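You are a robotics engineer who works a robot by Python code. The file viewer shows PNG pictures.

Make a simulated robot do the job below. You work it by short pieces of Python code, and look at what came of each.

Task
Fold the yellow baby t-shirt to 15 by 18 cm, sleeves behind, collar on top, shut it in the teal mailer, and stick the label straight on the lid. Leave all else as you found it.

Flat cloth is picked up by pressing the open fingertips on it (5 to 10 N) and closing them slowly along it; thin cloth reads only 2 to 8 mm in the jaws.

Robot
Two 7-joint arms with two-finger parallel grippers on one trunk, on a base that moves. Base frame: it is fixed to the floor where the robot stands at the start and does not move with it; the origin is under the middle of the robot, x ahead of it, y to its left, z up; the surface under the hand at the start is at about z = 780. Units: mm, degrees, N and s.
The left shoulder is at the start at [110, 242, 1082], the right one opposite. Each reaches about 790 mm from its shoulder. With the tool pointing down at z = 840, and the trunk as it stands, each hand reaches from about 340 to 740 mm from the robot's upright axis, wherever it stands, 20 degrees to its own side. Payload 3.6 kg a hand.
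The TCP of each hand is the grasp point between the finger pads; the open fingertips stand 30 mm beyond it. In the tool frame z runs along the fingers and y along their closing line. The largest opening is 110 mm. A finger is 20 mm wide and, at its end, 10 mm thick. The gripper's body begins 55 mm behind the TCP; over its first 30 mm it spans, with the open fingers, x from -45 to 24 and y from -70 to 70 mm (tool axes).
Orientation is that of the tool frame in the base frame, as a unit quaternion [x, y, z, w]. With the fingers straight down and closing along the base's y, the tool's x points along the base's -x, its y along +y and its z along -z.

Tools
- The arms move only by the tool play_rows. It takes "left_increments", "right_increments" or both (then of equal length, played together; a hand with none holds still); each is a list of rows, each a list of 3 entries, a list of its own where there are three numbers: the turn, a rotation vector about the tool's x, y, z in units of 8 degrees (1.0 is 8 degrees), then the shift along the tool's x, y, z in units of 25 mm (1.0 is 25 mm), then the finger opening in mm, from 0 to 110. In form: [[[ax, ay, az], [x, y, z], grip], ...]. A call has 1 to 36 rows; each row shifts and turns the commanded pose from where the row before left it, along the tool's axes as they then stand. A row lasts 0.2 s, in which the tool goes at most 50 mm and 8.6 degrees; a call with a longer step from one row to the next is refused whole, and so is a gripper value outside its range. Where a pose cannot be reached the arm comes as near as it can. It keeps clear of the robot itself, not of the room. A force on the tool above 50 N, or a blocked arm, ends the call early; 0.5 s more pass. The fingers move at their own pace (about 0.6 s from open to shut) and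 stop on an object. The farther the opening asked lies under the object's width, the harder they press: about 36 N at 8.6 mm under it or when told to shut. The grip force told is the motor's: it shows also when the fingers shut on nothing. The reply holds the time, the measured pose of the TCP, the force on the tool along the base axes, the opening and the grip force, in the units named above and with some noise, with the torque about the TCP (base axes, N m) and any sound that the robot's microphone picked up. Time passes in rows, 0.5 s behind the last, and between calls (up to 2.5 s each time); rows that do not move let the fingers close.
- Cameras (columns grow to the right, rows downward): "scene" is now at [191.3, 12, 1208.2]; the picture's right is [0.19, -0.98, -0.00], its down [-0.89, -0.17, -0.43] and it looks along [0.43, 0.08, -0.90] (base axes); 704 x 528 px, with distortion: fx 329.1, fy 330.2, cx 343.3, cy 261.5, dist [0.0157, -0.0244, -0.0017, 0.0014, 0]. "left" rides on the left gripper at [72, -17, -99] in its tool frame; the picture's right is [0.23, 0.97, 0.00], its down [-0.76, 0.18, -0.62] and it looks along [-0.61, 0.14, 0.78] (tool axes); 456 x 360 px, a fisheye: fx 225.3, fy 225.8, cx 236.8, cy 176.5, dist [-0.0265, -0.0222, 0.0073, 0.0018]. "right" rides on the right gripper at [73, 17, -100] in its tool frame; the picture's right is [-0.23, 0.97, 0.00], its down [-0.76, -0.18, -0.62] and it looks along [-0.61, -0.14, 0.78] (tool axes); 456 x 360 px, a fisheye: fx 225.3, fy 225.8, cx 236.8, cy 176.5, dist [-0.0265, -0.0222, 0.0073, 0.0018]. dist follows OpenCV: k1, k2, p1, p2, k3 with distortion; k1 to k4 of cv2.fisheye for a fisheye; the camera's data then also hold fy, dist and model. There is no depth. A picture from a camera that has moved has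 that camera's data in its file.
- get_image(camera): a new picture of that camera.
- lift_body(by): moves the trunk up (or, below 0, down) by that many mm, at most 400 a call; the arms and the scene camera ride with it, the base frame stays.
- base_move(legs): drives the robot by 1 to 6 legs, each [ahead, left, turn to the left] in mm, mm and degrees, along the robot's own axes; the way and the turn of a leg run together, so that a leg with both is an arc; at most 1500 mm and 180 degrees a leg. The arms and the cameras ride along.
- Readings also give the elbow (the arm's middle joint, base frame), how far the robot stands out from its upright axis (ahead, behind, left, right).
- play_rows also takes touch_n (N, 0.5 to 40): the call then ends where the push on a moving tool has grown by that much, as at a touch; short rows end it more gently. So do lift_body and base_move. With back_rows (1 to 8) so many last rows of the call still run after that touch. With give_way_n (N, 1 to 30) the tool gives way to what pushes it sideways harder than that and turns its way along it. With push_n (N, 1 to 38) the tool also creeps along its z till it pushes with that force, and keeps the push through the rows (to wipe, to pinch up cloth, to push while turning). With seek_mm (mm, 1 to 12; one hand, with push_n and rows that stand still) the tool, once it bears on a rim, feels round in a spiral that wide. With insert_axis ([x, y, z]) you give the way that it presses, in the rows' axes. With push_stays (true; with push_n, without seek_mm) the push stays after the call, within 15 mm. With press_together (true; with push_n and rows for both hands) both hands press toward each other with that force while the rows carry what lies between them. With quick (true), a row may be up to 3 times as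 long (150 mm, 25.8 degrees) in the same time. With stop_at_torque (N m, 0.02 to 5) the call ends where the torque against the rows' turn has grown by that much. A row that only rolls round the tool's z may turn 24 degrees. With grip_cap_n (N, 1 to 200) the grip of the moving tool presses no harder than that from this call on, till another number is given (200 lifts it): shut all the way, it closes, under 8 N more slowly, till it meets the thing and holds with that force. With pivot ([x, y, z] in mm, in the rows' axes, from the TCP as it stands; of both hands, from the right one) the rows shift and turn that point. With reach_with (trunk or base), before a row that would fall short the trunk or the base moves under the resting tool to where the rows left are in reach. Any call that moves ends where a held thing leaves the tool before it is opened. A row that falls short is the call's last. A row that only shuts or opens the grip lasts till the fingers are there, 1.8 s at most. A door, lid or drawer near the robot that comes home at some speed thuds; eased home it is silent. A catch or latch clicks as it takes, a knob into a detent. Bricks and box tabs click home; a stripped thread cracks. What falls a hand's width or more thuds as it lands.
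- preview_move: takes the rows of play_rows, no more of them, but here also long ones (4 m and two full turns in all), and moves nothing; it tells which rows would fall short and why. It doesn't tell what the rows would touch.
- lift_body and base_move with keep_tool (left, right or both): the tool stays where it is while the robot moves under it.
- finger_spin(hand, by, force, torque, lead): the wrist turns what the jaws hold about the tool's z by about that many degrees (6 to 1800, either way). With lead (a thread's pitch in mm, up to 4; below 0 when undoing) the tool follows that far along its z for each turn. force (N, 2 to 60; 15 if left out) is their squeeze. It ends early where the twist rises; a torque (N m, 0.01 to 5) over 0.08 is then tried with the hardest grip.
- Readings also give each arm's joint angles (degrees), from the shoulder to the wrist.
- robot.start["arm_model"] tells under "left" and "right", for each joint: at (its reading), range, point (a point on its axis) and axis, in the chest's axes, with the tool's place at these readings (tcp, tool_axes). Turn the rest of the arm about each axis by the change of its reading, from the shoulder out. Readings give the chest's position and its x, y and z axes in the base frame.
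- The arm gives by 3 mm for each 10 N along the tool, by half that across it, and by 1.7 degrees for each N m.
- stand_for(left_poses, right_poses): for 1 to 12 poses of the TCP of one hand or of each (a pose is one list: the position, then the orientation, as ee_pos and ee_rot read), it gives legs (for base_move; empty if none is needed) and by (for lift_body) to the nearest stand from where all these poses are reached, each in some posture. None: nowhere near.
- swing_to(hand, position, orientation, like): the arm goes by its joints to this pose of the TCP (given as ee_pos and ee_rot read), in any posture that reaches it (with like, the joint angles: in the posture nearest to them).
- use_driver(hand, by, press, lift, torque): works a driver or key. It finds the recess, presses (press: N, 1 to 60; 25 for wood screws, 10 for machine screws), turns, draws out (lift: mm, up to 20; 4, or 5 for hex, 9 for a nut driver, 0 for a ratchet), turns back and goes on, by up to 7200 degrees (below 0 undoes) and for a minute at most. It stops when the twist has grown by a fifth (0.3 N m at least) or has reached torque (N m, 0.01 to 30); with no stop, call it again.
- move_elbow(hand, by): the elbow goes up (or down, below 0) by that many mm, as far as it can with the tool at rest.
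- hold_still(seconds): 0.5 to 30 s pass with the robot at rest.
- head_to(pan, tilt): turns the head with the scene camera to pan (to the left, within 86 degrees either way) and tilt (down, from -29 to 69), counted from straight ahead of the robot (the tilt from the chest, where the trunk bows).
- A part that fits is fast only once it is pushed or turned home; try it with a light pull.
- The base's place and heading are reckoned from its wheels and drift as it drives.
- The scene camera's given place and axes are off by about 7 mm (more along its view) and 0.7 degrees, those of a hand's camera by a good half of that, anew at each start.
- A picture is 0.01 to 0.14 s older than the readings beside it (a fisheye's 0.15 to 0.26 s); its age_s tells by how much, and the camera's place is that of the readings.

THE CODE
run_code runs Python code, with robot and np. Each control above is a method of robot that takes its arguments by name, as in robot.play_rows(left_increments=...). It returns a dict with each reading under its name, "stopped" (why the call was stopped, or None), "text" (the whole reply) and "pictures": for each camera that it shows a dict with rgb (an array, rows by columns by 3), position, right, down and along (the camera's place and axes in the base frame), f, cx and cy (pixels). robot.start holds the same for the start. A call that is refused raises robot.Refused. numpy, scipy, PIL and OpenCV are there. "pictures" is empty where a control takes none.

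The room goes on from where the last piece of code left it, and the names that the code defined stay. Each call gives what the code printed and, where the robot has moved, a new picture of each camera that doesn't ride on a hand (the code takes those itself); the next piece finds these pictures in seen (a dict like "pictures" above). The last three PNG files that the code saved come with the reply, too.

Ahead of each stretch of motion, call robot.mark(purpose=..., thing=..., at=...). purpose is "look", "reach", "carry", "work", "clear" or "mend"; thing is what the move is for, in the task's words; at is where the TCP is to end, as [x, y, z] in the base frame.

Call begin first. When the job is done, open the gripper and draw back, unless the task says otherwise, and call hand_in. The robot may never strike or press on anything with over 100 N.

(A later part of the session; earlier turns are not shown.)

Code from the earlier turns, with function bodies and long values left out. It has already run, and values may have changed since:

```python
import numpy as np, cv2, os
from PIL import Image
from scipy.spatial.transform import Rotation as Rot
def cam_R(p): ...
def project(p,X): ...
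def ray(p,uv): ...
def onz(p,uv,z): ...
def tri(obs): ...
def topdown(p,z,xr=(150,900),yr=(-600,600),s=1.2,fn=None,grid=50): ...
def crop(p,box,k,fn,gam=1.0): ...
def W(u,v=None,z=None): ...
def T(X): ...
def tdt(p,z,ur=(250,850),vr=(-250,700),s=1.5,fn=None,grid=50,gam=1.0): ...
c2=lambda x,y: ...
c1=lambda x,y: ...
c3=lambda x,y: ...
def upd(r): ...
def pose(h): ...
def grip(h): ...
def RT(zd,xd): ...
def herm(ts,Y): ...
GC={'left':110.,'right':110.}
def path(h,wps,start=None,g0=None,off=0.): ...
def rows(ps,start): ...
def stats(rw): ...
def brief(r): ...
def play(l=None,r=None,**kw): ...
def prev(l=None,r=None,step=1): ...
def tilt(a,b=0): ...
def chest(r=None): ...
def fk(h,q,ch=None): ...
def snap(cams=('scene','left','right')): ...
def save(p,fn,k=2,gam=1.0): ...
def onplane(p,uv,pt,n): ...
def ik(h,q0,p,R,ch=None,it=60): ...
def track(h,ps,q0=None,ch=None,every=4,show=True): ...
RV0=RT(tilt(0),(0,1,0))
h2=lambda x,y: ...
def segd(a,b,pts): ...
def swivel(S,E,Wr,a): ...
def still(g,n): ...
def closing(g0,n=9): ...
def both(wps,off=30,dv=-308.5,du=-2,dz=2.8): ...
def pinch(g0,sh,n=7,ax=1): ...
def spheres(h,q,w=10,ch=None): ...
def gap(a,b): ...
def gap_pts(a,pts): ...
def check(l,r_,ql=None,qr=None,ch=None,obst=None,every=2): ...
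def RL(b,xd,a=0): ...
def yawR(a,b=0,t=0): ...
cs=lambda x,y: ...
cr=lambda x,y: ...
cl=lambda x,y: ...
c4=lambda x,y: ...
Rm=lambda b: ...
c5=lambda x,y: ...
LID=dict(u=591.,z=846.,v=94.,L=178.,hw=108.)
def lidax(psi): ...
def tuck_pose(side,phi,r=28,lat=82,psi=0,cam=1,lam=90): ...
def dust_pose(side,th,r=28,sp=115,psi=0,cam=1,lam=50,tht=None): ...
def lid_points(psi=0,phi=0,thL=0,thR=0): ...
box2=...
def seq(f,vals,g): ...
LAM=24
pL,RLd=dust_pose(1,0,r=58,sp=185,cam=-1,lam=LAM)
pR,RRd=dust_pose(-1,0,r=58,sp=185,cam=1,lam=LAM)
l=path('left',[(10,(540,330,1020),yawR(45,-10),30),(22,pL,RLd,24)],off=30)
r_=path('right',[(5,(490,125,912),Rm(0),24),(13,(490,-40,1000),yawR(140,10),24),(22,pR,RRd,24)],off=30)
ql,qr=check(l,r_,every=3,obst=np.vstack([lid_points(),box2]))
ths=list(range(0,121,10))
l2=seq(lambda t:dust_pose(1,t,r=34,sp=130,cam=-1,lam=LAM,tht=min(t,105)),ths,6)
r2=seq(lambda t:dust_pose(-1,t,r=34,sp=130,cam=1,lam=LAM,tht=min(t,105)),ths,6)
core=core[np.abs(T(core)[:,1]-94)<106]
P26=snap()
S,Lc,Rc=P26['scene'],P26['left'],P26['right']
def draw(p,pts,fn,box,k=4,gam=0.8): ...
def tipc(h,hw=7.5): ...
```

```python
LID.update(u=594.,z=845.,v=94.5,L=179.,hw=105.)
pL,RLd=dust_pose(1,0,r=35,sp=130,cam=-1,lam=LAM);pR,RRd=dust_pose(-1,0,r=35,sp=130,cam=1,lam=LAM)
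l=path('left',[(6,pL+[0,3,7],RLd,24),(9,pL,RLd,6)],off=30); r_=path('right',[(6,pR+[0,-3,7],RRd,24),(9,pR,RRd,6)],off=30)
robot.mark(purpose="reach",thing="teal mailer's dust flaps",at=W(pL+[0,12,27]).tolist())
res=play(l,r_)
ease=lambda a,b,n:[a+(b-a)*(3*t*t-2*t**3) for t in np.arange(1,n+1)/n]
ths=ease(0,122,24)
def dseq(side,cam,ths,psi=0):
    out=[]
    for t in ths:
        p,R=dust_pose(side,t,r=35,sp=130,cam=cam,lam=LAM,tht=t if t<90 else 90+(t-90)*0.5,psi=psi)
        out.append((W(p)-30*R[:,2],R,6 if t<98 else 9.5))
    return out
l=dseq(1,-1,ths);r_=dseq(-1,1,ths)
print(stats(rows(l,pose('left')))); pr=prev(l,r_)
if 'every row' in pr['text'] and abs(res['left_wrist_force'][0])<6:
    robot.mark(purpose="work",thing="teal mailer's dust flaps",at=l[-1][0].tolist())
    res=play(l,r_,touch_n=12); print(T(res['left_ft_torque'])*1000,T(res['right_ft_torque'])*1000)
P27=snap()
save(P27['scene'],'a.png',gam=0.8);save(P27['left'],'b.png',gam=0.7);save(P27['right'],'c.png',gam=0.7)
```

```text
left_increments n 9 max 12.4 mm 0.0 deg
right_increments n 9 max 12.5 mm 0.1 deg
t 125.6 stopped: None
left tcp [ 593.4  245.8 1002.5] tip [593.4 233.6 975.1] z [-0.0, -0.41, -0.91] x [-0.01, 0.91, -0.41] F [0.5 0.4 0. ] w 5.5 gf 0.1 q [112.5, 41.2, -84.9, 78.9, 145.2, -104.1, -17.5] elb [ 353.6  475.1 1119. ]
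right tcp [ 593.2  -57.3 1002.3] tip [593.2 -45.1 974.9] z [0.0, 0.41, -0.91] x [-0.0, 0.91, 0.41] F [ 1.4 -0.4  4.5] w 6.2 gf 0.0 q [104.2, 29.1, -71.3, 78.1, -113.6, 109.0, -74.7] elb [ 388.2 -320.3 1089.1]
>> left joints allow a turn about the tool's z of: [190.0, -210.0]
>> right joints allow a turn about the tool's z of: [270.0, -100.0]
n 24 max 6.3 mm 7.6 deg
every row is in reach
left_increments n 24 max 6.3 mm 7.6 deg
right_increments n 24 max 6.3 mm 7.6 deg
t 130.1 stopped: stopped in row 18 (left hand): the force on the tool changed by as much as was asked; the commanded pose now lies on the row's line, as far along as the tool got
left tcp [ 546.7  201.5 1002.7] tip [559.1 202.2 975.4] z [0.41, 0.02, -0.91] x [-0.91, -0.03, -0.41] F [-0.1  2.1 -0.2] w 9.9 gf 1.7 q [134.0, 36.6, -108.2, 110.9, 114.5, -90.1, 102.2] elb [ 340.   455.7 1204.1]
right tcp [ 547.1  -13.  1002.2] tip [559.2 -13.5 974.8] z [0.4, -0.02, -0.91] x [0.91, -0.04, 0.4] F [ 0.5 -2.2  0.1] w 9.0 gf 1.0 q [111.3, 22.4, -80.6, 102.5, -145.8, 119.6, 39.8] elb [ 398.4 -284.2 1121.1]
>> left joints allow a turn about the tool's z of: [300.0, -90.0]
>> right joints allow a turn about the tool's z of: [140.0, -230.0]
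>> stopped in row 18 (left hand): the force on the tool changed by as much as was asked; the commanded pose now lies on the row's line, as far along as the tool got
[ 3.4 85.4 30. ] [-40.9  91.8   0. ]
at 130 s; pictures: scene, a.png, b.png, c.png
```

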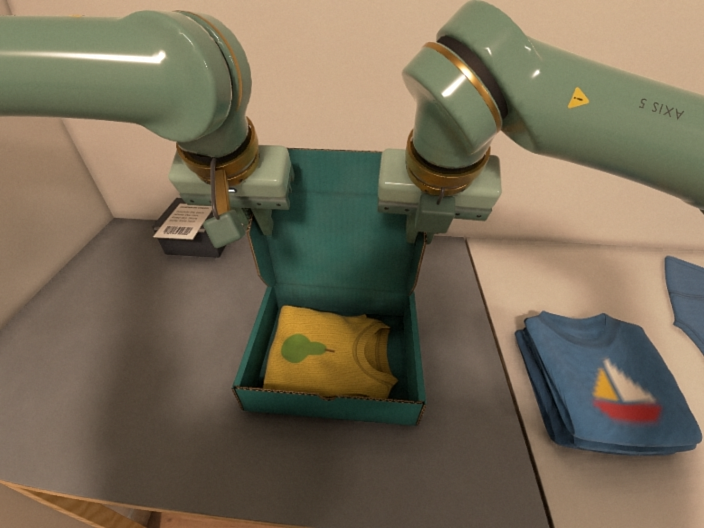

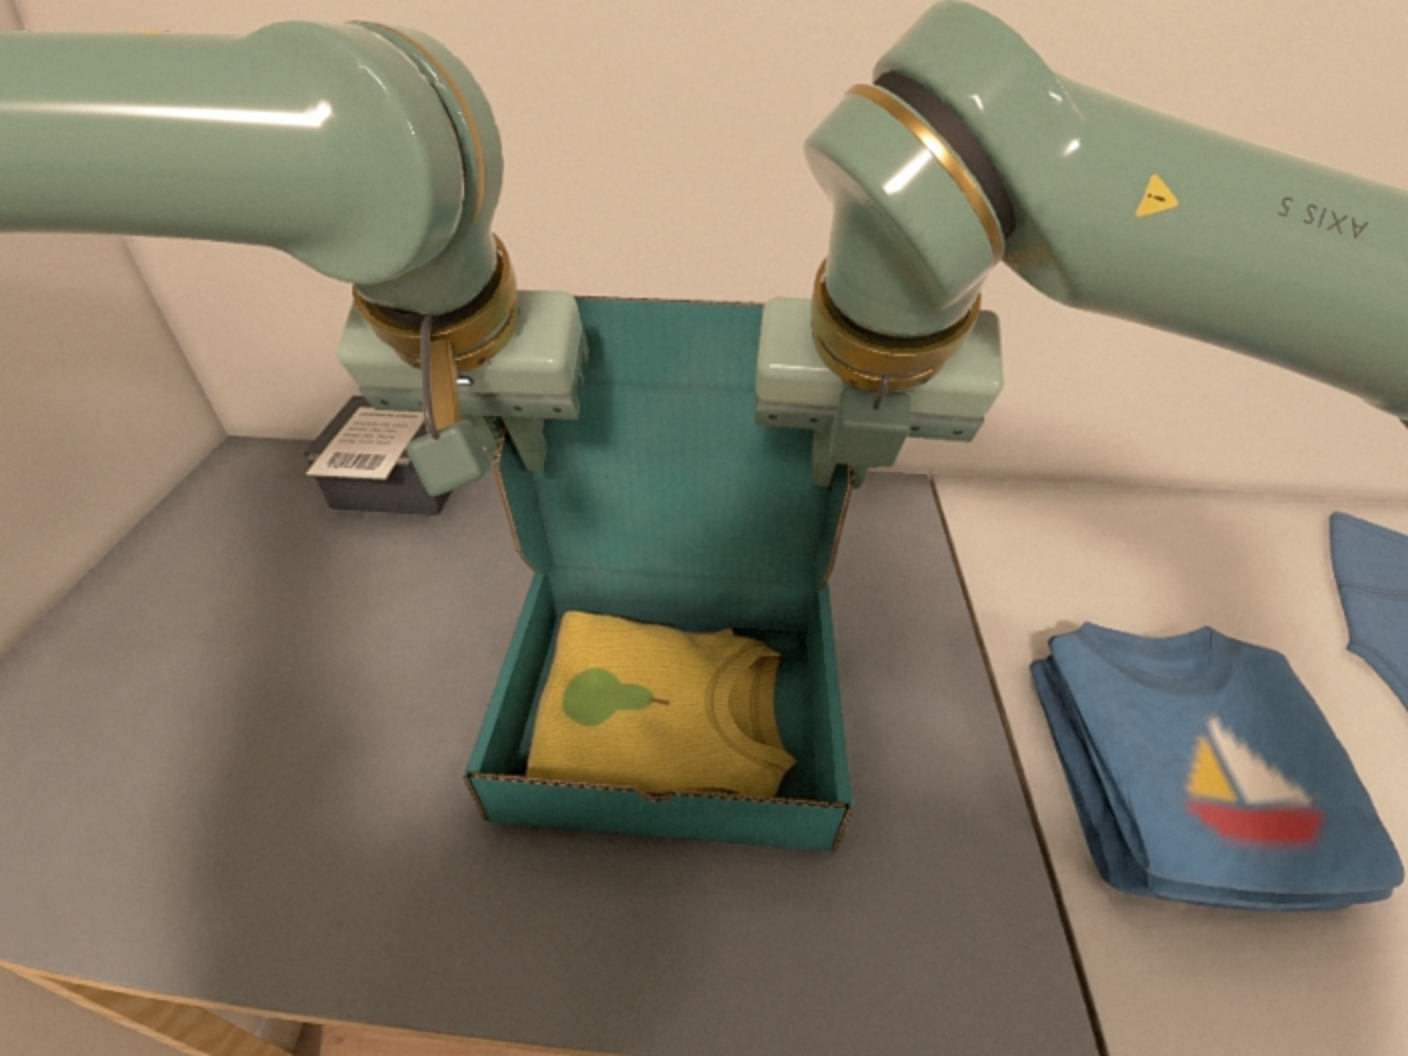

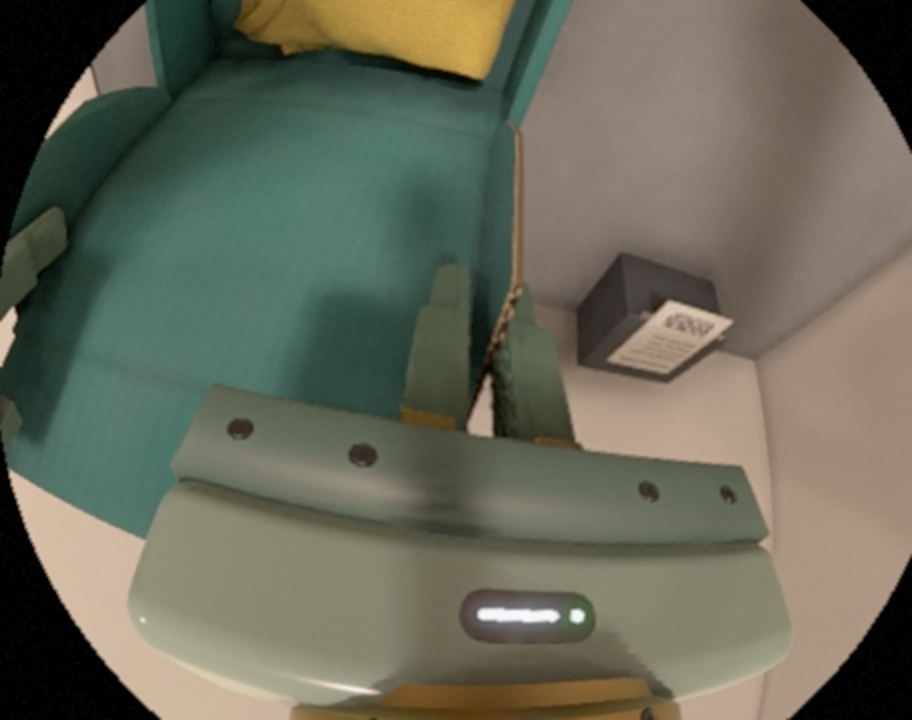

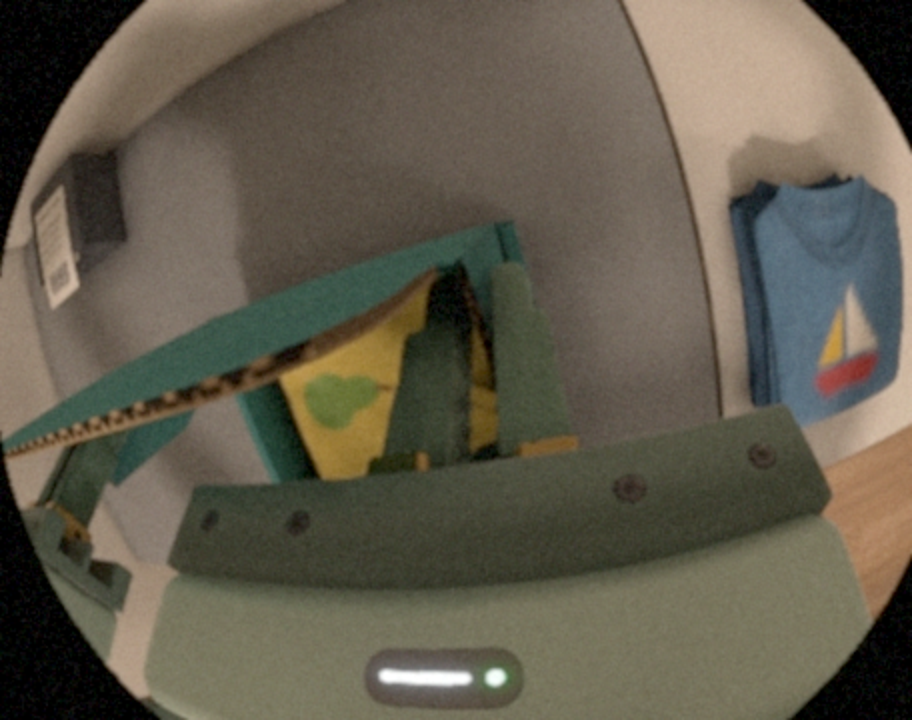

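```python
S,Lc,Rc=P27['scene'],P27['left'],P27['right']
print('front bottom before',T(onz(P26['scene'],[h2(488,806),h2(833,838)],780)))
print('front bottom now',T(onz(S,[h2(486,819),h2(836,850)],780)))
print('tuck crease',T(onz(S,[h2(670,384)],1024)),'top',T(onz(S,[h2(670,299)],1081)), 'hinge',T(onz(S,[h2(686,575)],845)))
print('L corner',T(onz(Lc,[h2(517,285)],999)),'L knee',T(onz(Lc,[h2(518,140)],918)),T(onz(S,[h2(519,553)],918)),'R knee',T(onz(S,[h2(833,566)],918)))
crop(S,(220,130,480,310),5,'a.png',0.7);crop(Lc,(190,40,310,230),6,'b.png',0.7);crop(Rc,(170,90,300,240),7,'c.png',0.55)
```

```text
front bottom before [[407.9 216.6 780. ]
 [407.1 -24.  780. ]]
front bottom now [[398.9 215.  780. ]
 [399.5 -25.4 780. ]]
tuck crease [[ 576.2  101.  1024. ]] top [[ 571.9   99.5 1081. ]] hinge [[581.2  91.5 845. ]]
L corner [[522.3 204.8 999. ]] L knee [[537.4 208.1 918. ]] [[522.8 202.3 918. ]] R knee [[529.1 -13.2 918. ]]
at 130 s; pictures: a.png, b.png, c.png
```

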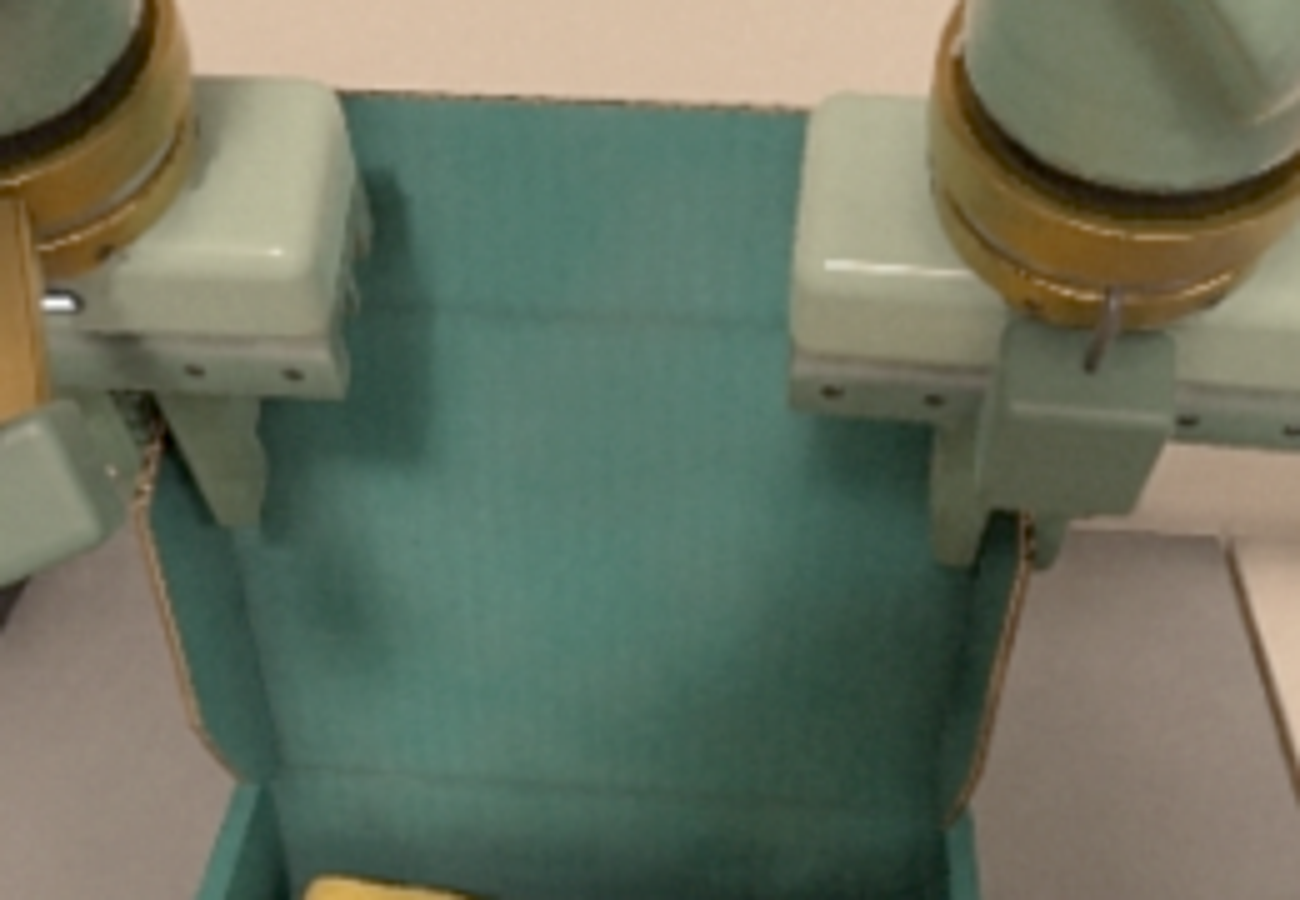

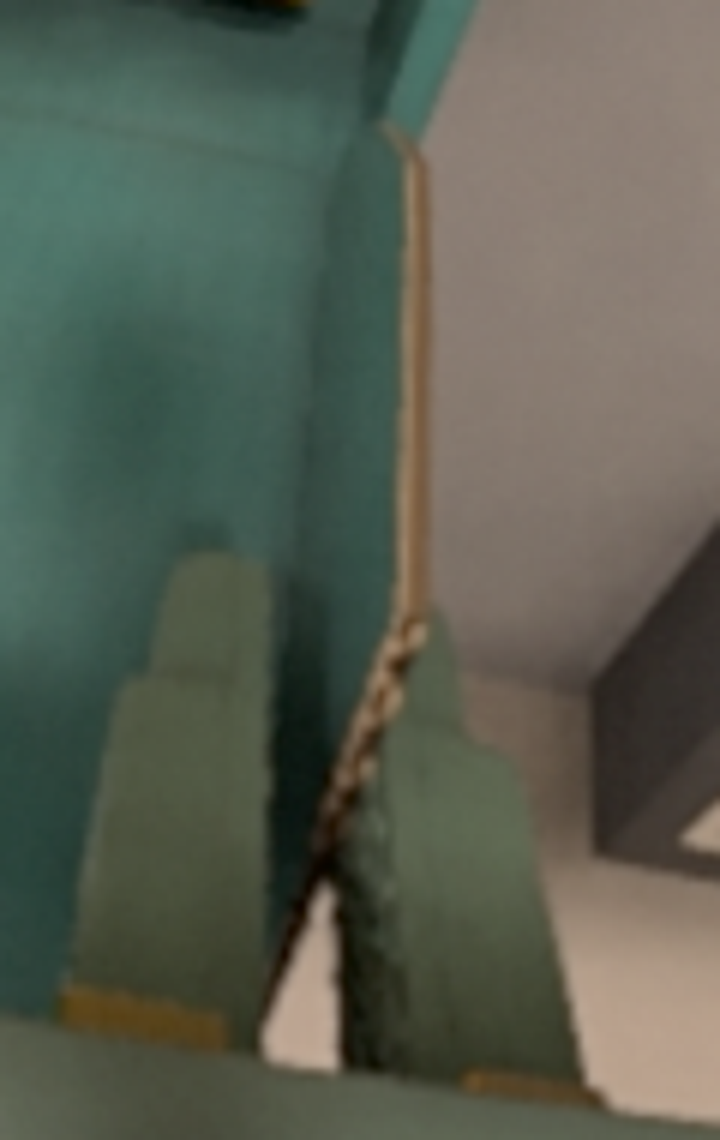

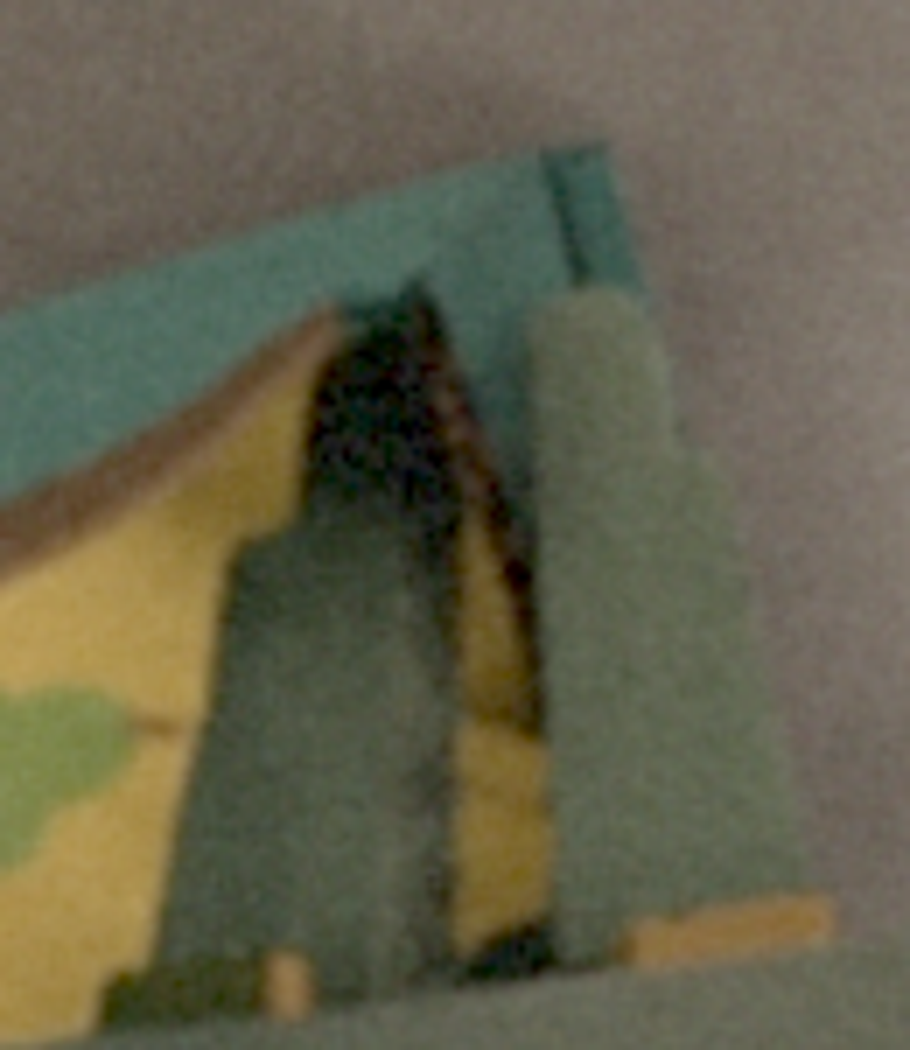

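```python
LID.update(u=585.,v=94.)
def dust_push(side,cam,th,tht,mu,w,r=37,sp=130,psi=2.5,lam=LAM):
    p,R=dust_pose(side,th,r=r,sp=sp,psi=psi,cam=cam,lam=lam,tht=tht)
    out=np.sign(T(R[:,1])[1]*side)          # +1 if tool +y is the outer finger
    R=R@Rot.from_rotvec([np.radians(mu)*out,0,0]).as_matrix()
    tip=W(p)-R[:,1]*out*(w/2-1.5)
    return tip-30*R[:,2],R,w
def wp(t,pose_): p,R,w=pose_; return (t,T(p+30*R[:,2]),R,w)
def two(spec):
    return [path(h,[wp(t,dust_push(s,c,*a)) for t,a in spec],off=30) for h,s,c in(('left',1,-1),('right',-1,1))]
GC.update(left=9.5,right=9.5)
l,r_=two([(5,(95,93,4,17)),(14,(130,104,15,24))])
print(T(l[-1][1][:,2]),T(r_[-1][1][:,2]),T(l[-1][0]),T(r_[-1][0]))
core=lid_points(psi=2.5); core=core[np.abs(T(core)[:,1]-94)<103]
check(l,r_,every=2,obst=core); pr=prev(l,r_)
```

```text
[ 0.5 -0.2 -0.9] [ 0.5  0.2 -0.9] [ 537.8  169.8 1002. ] [ 537.8   18.2 1002. ]
2 err 0 0 arms 72 obst 20 20 vmax 514 qL [134, 37, -108, 113, 113, -89, 103] qR [111, 23, -80, 105, -146, 119, 41]
4 err 0 0 arms 67 obst 29 29 vmax 520 qL [134, 39, -107, 116, 111, -87, 105] qR [109, 23, -79, 108, -148, 118, 44]
6 err 0 0 arms 62 obst 30 30 vmax 523 qL [133, 39, -107, 117, 109, -85, 106] qR [108, 24, -78, 109, -148, 117, 46]
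8 err 0 0 arms 56 obst 28 28 vmax 524 qL [132, 39, -106, 117, 108, -83, 108] qR [107, 23, -76, 109, -149, 116, 48]
10 err 0 0 arms 50 obst 24 24 vmax 524 qL [132, 39, -105, 117, 106, -82, 111] qR [105, 23, -75, 109, -150, 115, 51]
12 err 0 0 arms 45 obst 20 20 vmax 523 qL [131, 39, -105, 117, 105, -80, 113] qR [104, 23, -74, 109, -151, 115, 54]
14 err 0 0 arms 43 obst 19 19 vmax 523 qL [131, 39, -105, 117, 105, -80, 114] qR [104, 22, -73, 109, -151, 114, 55]
every row is in reach
at 130 s; pictures: scene
```

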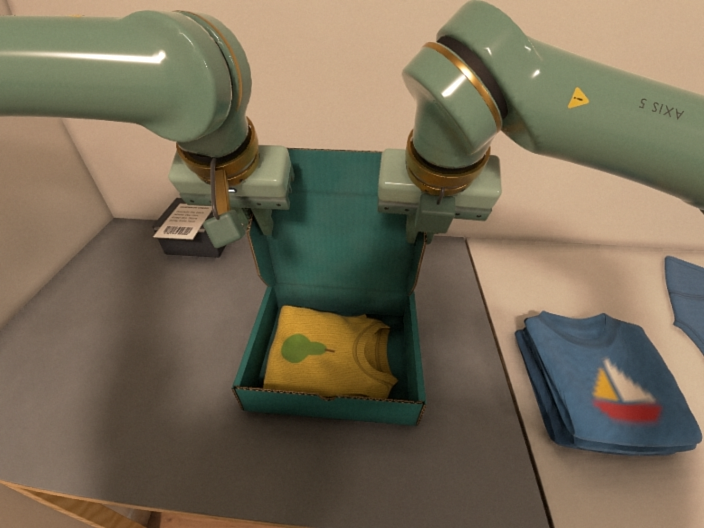

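```python
res=upd(robot.play_rows(left_increments=still(56,1),right_increments=still(56,1))); GC.update(left=56.,right=56.); brief(res)
P28=snap()
S,Lc,Rc=P28['scene'],P28['left'],P28['right']
crop(S,(200,130,500,430),4,'a.png',0.7);save(Lc,'b.png',gam=0.7);save(Rc,'c.png',gam=0.6)
```

```text
t 131.0 stopped: None
left tcp [ 547.5  201.4 1002. ] tip [559.9 202.  974.7] z [0.41, 0.02, -0.91] x [-0.91, -0.03, -0.41] F [ 0.5  0.2 -0.2] w 56.6 gf 0.5 q [133.8, 36.6, -108.1, 110.7, 114.5, -90.0, 101.9] elb [ 340.4  454.9 1204. ]
right tcp [ 547.2  -11.7 1003. ] tip [559.3 -12.3 975.5] z [0.4, -0.02, -0.92] x [0.91, -0.06, 0.4] F [ 0.4 -0.7  0.8] w 55.9 gf 0.3 q [111.4, 22.1, -80.6, 102.2, -145.9, 120.0, 40.3] elb [ 399.  -283.  1121.9]
>> left joints allow a turn about the tool's z of: [300.0, -90.0]
>> right joints allow a turn about the tool's z of: [140.0, -230.0]
at 131 s; pictures: scene, a.png, b.png, c.png
```

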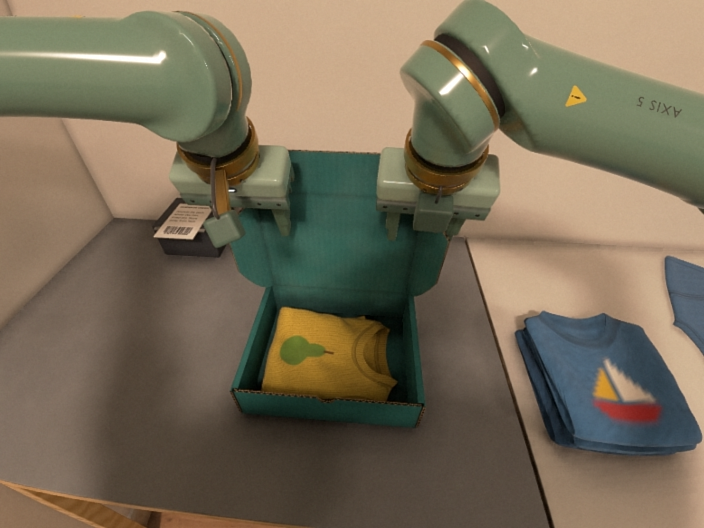

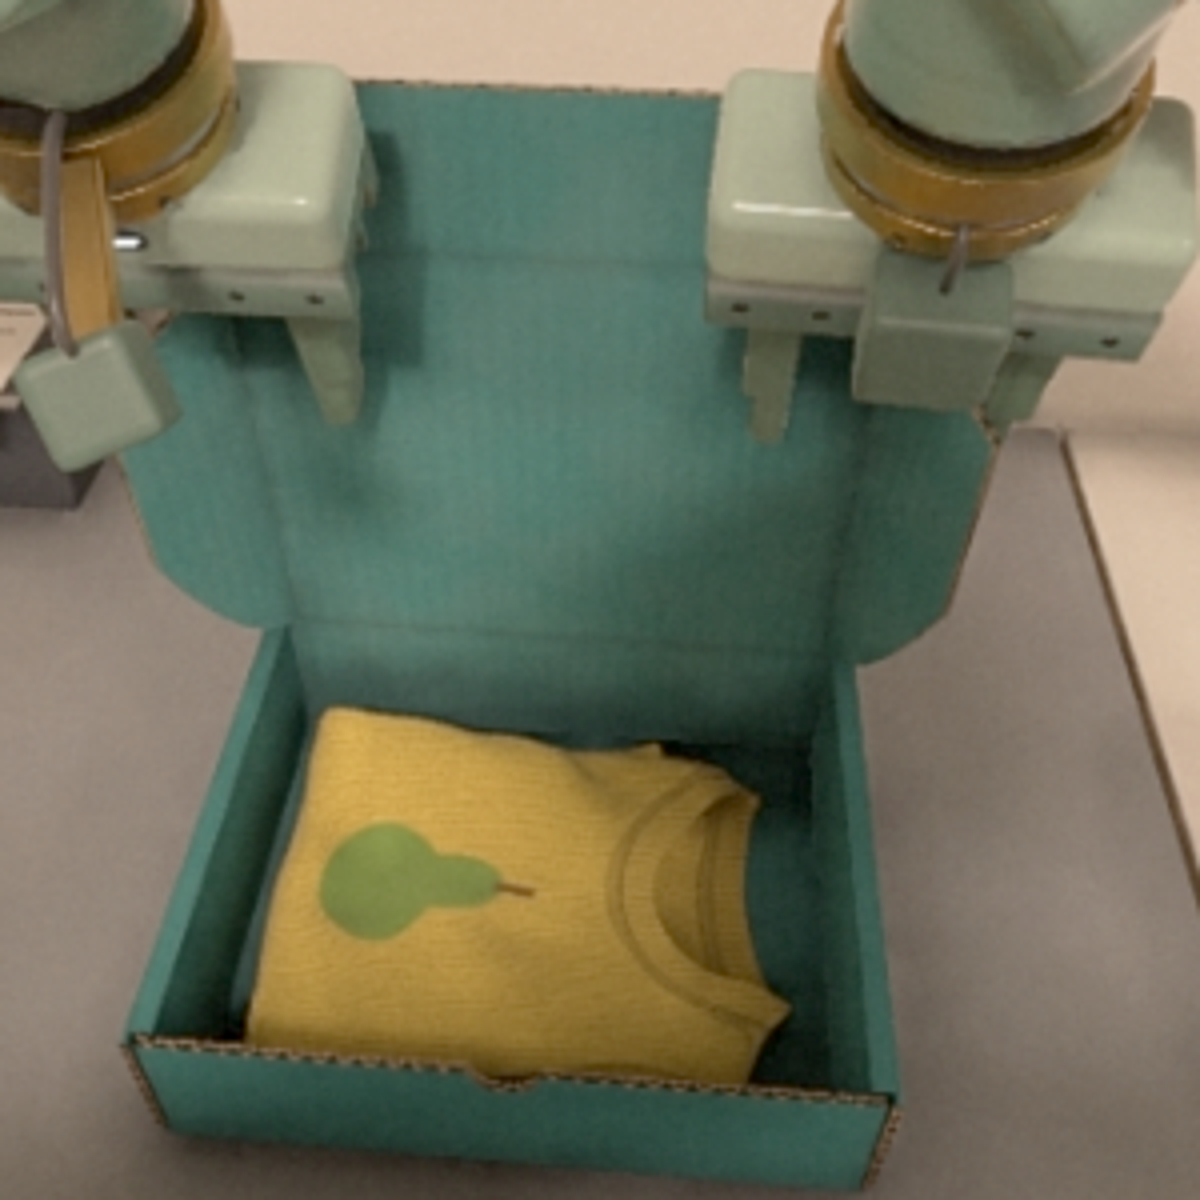

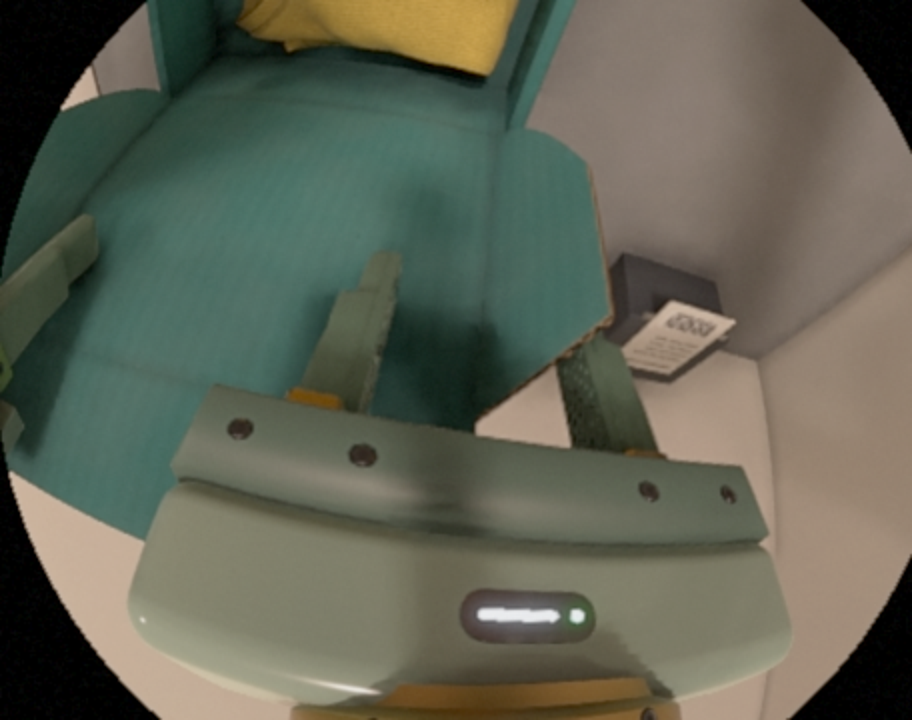

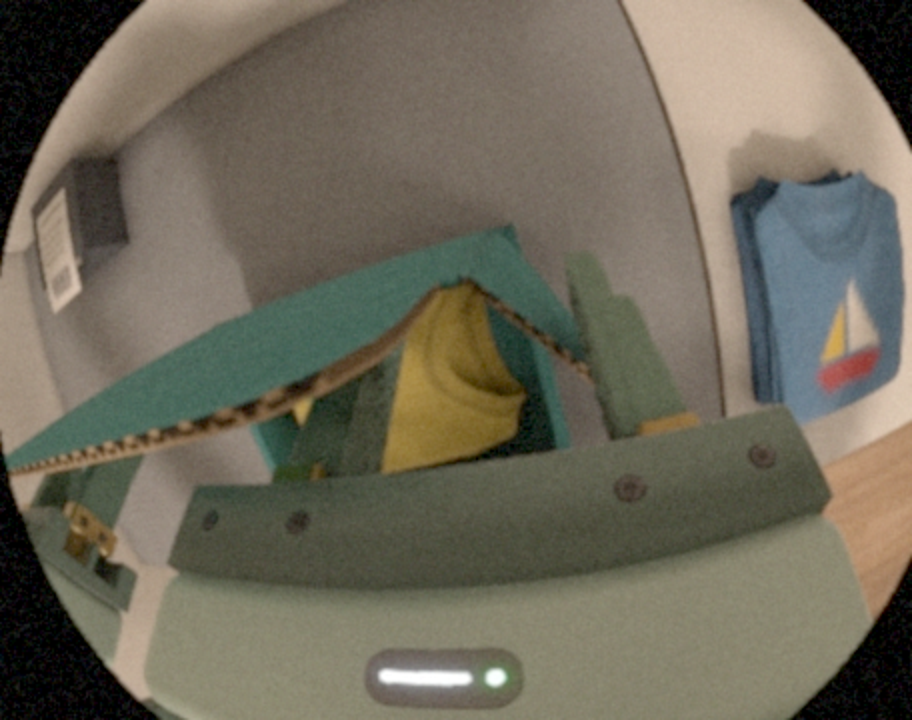

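```python
GC.update(left=56.,right=56.)
RRc=yawR(0,30)
l=path('left',[(5,(541,203,1020),pose('left')[1],66),(11,(530,175,1095),yawR(150,0,12),50),(20,(577,108,1112),RV0,30)],off=30)
r_=path('right',[(5,(541,-14,1020),pose('right')[1],66),(11,(530,-65,1035),yawR(0,15,10),40),(20,(538,-92,990),RRc,0)],off=30)
ob=lid_points(psi=3,thL=44,thR=44)
check(l,r_,every=2,obst=ob); print(stats(rows(l,pose('left')))); pr=prev(l,r_)
def tuck_top(phi,tl,w,r=35,psi=0,v=108,push=False):
    s,n=lidax(psi); d=s*np.cos(np.radians(phi))+n*np.sin(np.radians(phi))
    p=np.array([LID['u'],v,LID['z']])+s*LID['L']+d*r
    a=np.radians(tl); R=RT((np.sin(a),0,-np.cos(a)),(0,1,0))
    tip=W(p)-(R[:,1]*(w/2-1.5) if push else 0)
    return tip-30*R[:,2],R,w
l2=[tuck_top(f,f,6) for f in range(0,81,10)]+[tuck_top(f,82,28,r=38,push=True) for f in (95,110,130)]
ql=track('left',l,show=False)[-1][0]; qr=track('right',r_,show=False)[-1][0]
check(l2,[r_[-1]]*len(l2),ql,qr,every=2,obst=box2); prev(l[1::2]+l2,r_[1::2]+[r_[-1]]*len(l2))
```

```text
2 err 0 0 arms 74 obst -2 -4 vmax 513 qL [135, 37, -108, 111, 116, -91, 102] qR [113, 22, -80, 102, -145, 121, 40]
4 err 0 0 arms 75 obst 12 15 vmax 514 qL [139, 37, -107, 112, 121, -93, 102] qR [116, 22, -79, 103, -143, 124, 39]
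6 err 0 0 arms 81 obst 30 27 vmax 513 qL [141, 37, -106, 110, 126, -96, 100] qR [117, 23, -78, 103, -141, 125, 38]
8 err 0 0 arms 106 obst 38 33 vmax 501 qL [143, 35, -103, 104, 136, -102, 88] qR [114, 28, -73, 103, -136, 124, 34]
10 err 0 0 arms 136 obst 28 41 vmax 480 qL [143, 30, -101, 95, 146, -110, 74] qR [111, 33, -68, 101, -128, 122, 29]
12 err 0 0 arms 153 obst 27 44 vmax 463 qL [141, 27, -98, 89, 152, -116, 63] qR [108, 36, -64, 100, -124, 121, 25]
14 err 0 0 arms 167 obst 24 37 vmax 437 qL [138, 22, -94, 80, 156, -123, 48] qR [104, 38, -61, 98, -121, 119, 23]
16 err 0 0 arms 180 obst 28 31 vmax 402 qL [134, 15, -91, 68, 160, -131, 33] qR [99, 40, -59, 97, -117, 116, 21]
18 err 0 0 arms 182 obst 35 29 vmax 366 qL [132, 9, -88, 57, 163, -139, 20] qR [96, 41, -58, 96, -115, 114, 19]
20 err 0 0 arms 183 obst 32 32 vmax 348 qL [129, 5, -83, 51, 164, -147, 19] qR [95, 42, -57, 95, -114, 113, 18]
n 20 max 16.8 mm 9.0 deg
every row is in reach
2 err 0 0 arms 156 obst 213 159 vmax 394 qL [120, 14, -76, 75, 141, -134, 21] qR [95, 42, -57, 95, -114, 113, 18]
4 err 0 0 arms 152 obst 206 159 vmax 431 qL [117, 21, -75, 100, 120, -126, 30] qR [95, 42, -57, 95, -114, 113, 18]
6 err 0 0 arms 156 obst 196 159 vmax 448 qL [114, 24, -78, 119, 99, -126, 42] qR [95, 42, -57, 95, -114, 113, 18]
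8 err 0 0 arms 168 obst 164 159 vmax 449 qL [110, 24, -88, 130, 76, -133, 55] qR [95, 42, -57, 95, -114, 113, 18]
10 err 0 0 arms 173 obst 113 159 vmax 442 qL [104, 23, -98, 133, 59, -141, 64] qR [95, 42, -57, 95, -114, 113, 18]
12 err 0 0 arms 167 obst 93 159 vmax 442 qL [103, 23, -102, 131, 53, -137, 64] qR [95, 42, -57, 95, -114, 113, 18]
every row is in reach
at 131 s; pictures: scene
```

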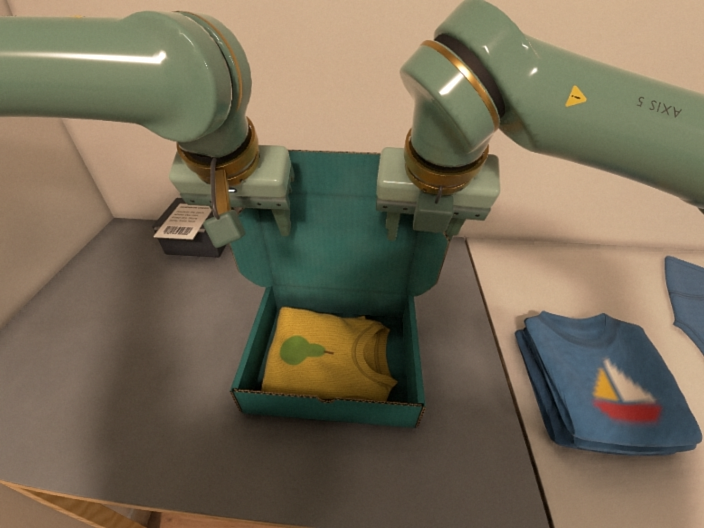

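```python
R8=RT(tilt(8),(0,1,0))
l=path('left',[(2,(558,202,981),pose('left')[1],74),(6,(548,203,1025),pose('left')[1],74),(12,(532,175,1095),yawR(152,0,16),50),(23,(572,112,1106),R8,30)],off=30)
r_=path('right',[(2,(557.5,-12.5,982),pose('right')[1],74),(6,(548,-14,1025),pose('right')[1],74),(13,(532,-65,1038),yawR(0,15,10),40),(23,(538,-92,990),RRc,0)],off=30)
pr=prev(l,r_)
if 'every row' in pr['text']:
    robot.mark(purpose="reach",thing="teal mailer's tuck flap",at=l[-1][0].tolist())
    res=play(l,r_)
    P29=snap()
    S,Lc,Rc=P29['scene'],P29['left'],P29['right']
    crop(S,(200,110,520,440),4,'a.png',0.7);save(Lc,'b.png',gam=0.7);save(Rc,'c.png',gam=0.6)
```

```text
every row is in reach
left_increments n 23 max 16.0 mm 7.4 deg
right_increments n 23 max 13.7 mm 4.0 deg
t 136.4 stopped: None
left tcp [ 567.1  111.2 1135.9] tip [ 571.2  111.2 1106.2] z [0.14, 0.0, -0.99] x [0.0, 1.0, 0.0] F [-0.2 -0.1  0. ] w 29.7 gf 0.0 q [131.2, 12.3, -85.5, 67.3, 152.1, -132.0, 15.6] elb [ 379.5  329.9 1222.8]
right tcp [ 537.2 -107.  1016. ] tip [537.4 -92.1 990. ] z [0.01, 0.5, -0.87] x [1.0, -0.0, 0.01] F [0.5 0.7 2.1] w 0.0 gf 28.2 q [95.3, 42.4, -58.0, 96.2, -113.4, 112.2, 18.7] elb [ 348.5 -383.9 1056.7]
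>> left joints allow a turn about the tool's z of: [210.0, -180.0]
>> right joints allow a turn about the tool's z of: [180.0, -190.0]
at 136 s; pictures: scene, a.png, b.png, c.png
```

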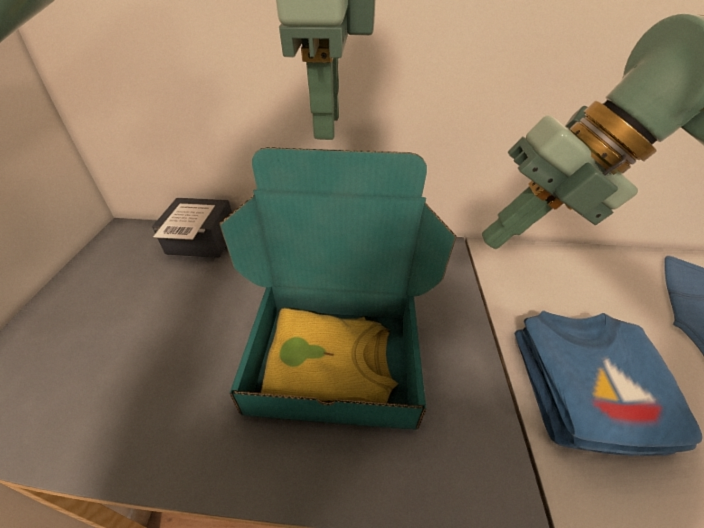

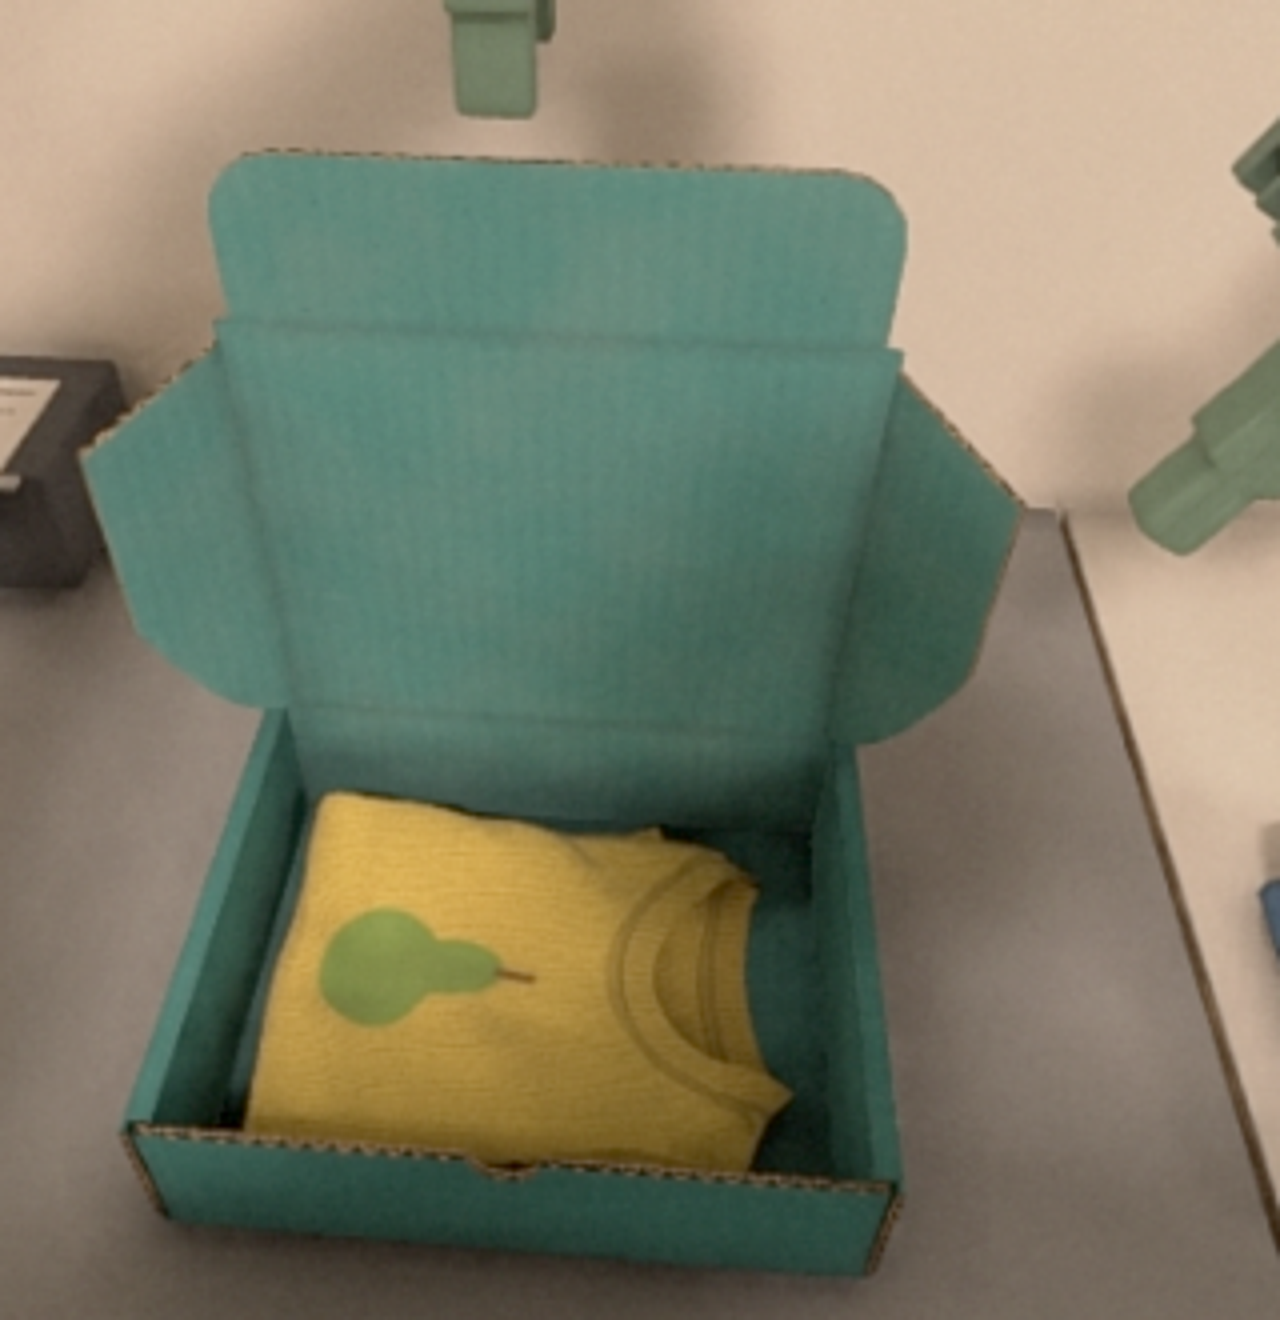

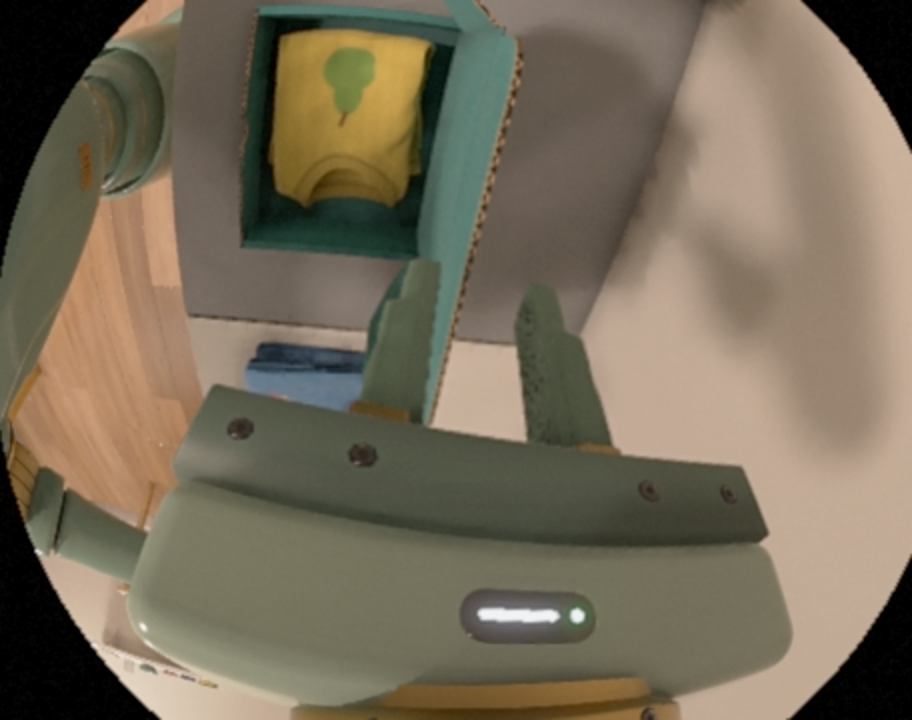

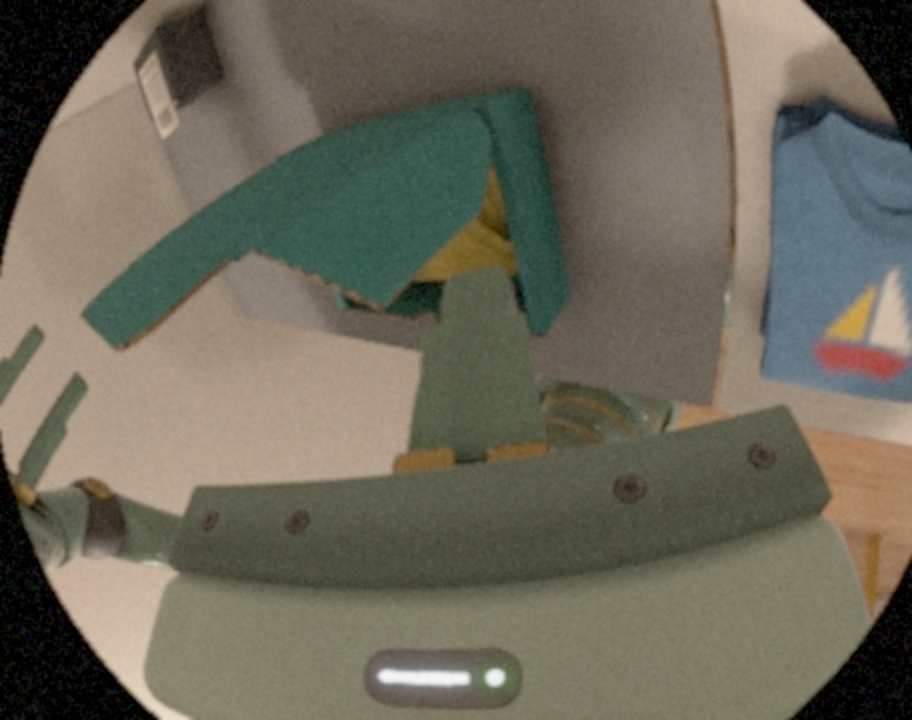

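```python
cs2=lambda x,y:(200+x/4-0.5,110+y/4-0.5)
print('front bottom',T(onz(S,[cs2(168,1218),cs2(872,1275)],780)))
print('tuck crease',T(onz(S,[cs2(217,320),cs2(902,352)],1024)),'top',T(onz(S,[cs2(300,152),cs2(800,171)],1081)),'hinge',T(onz(S,[cs2(560,720)],845)))
print('top from left cam',T(onz(Lc,[h2(516,75),h2(487,190),h2(462,290),h2(440,385)],1081)))
print('R flap corner',T(onz(S,[cs2(1024,507)],996)),T(onz(Rc,[h2(385,308)],996)),tri([(S,cs2(1024,507)),(Rc,h2(385,308))]))
print('L flap corner',T(onz(S,[cs2(82,455)],996)))
```

```text
front bottom [[392.1 214.2 780. ]
 [394.6 -25.1 780. ]]
tuck crease [[ 572.   204.3 1024. ]
 [ 571.3  -11.7 1024. ]] top [[ 569.9  168.6 1081. ]
 [ 569.3   26.  1081. ]] hinge [[575.2  95.9 845. ]]
top from left cam [[ 572.9  179.7 1081. ]
 [ 573.5  136.7 1081. ]
 [ 573.6   94.3 1081. ]
 [ 574.2   42.6 1081. ]]
R flap corner [[532.9 -48.7 996. ]] [[527.4 -50.7 996. ]] (array([ 486.6, -212.9,  997.2]), [array([1.4, 1.3]), array([-2.7, -0.8])])
L flap corner [[534.3 241.8 996. ]]
at 136 s; pictures: none, as the robot has not moved
```

```python
LID.update(u=579.,v=94.5)
p0=tuck_top(0,2,7,psi=2,v=110)
l=path('left',[(6,T(p0[0]+30*p0[1][:,2])+[0,0,4],p0[1],30),(9,T(p0[0]+30*p0[1][:,2]),p0[1],7)],off=30)
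robot.mark(purpose="reach",thing="teal mailer's tuck flap",at=p0[0].tolist())
res=play(l)
l=[]
for f in ease(0,132,26):
    tl=2+f+min(f*0.5,10) if f<=66 else 78+(f-66)/66*8
    if f<=78: q=tuck_top(f,tl,7,psi=2,v=110)
    else:
        w=min(28,7+ (f-74)*0.9) ; q=tuck_top(f,tl,w,psi=2,v=110,push=True)
    l.append(q)
print([round(q[2],1) for q in l],stats(rows(l,pose('left')))); pr=prev(l)
```

```text
left_increments n 9 max 10.1 mm 1.4 deg
t 138.6 stopped: None
left tcp [ 571.   109.5 1088.9] tip [ 572.1  109.4 1058.9] z [0.04, -0.0, -1.0] x [0.0, 1.0, -0.0] F [ 0.3 -0.3 -0.2] w 6.4 gf 0.0 q [126.0, 12.2, -86.7, 67.0, 152.2, -130.6, 14.5] elb [ 391.7  328.6 1196.9]
right tcp [ 537.1 -107.1 1016. ] tip [537.3 -92.2 989.9] z [0.01, 0.49, -0.87] x [1.0, -0.0, 0.01] F [0.8 0.7 2.2] w 0.0 gf 27.9 q [95.3, 42.4, -58.0, 96.2, -113.4, 112.2, 18.7] elb [ 348.5 -383.9 1056.7]
>> left joints allow a turn about the tool's z of: [210.0, -180.0]
[7, 7, 7, 7, 7, 7, 7, 7, 7, 7, 7, 7, 7, 7, np.float64(13.4), np.float64(20.0), np.float64(26.4), 28, 28, 28, 28, 28, 28, 28, 28, 28] n 26 max 10.3 mm 7.6 deg
every row is in reach
at 139 s; pictures: scene
```

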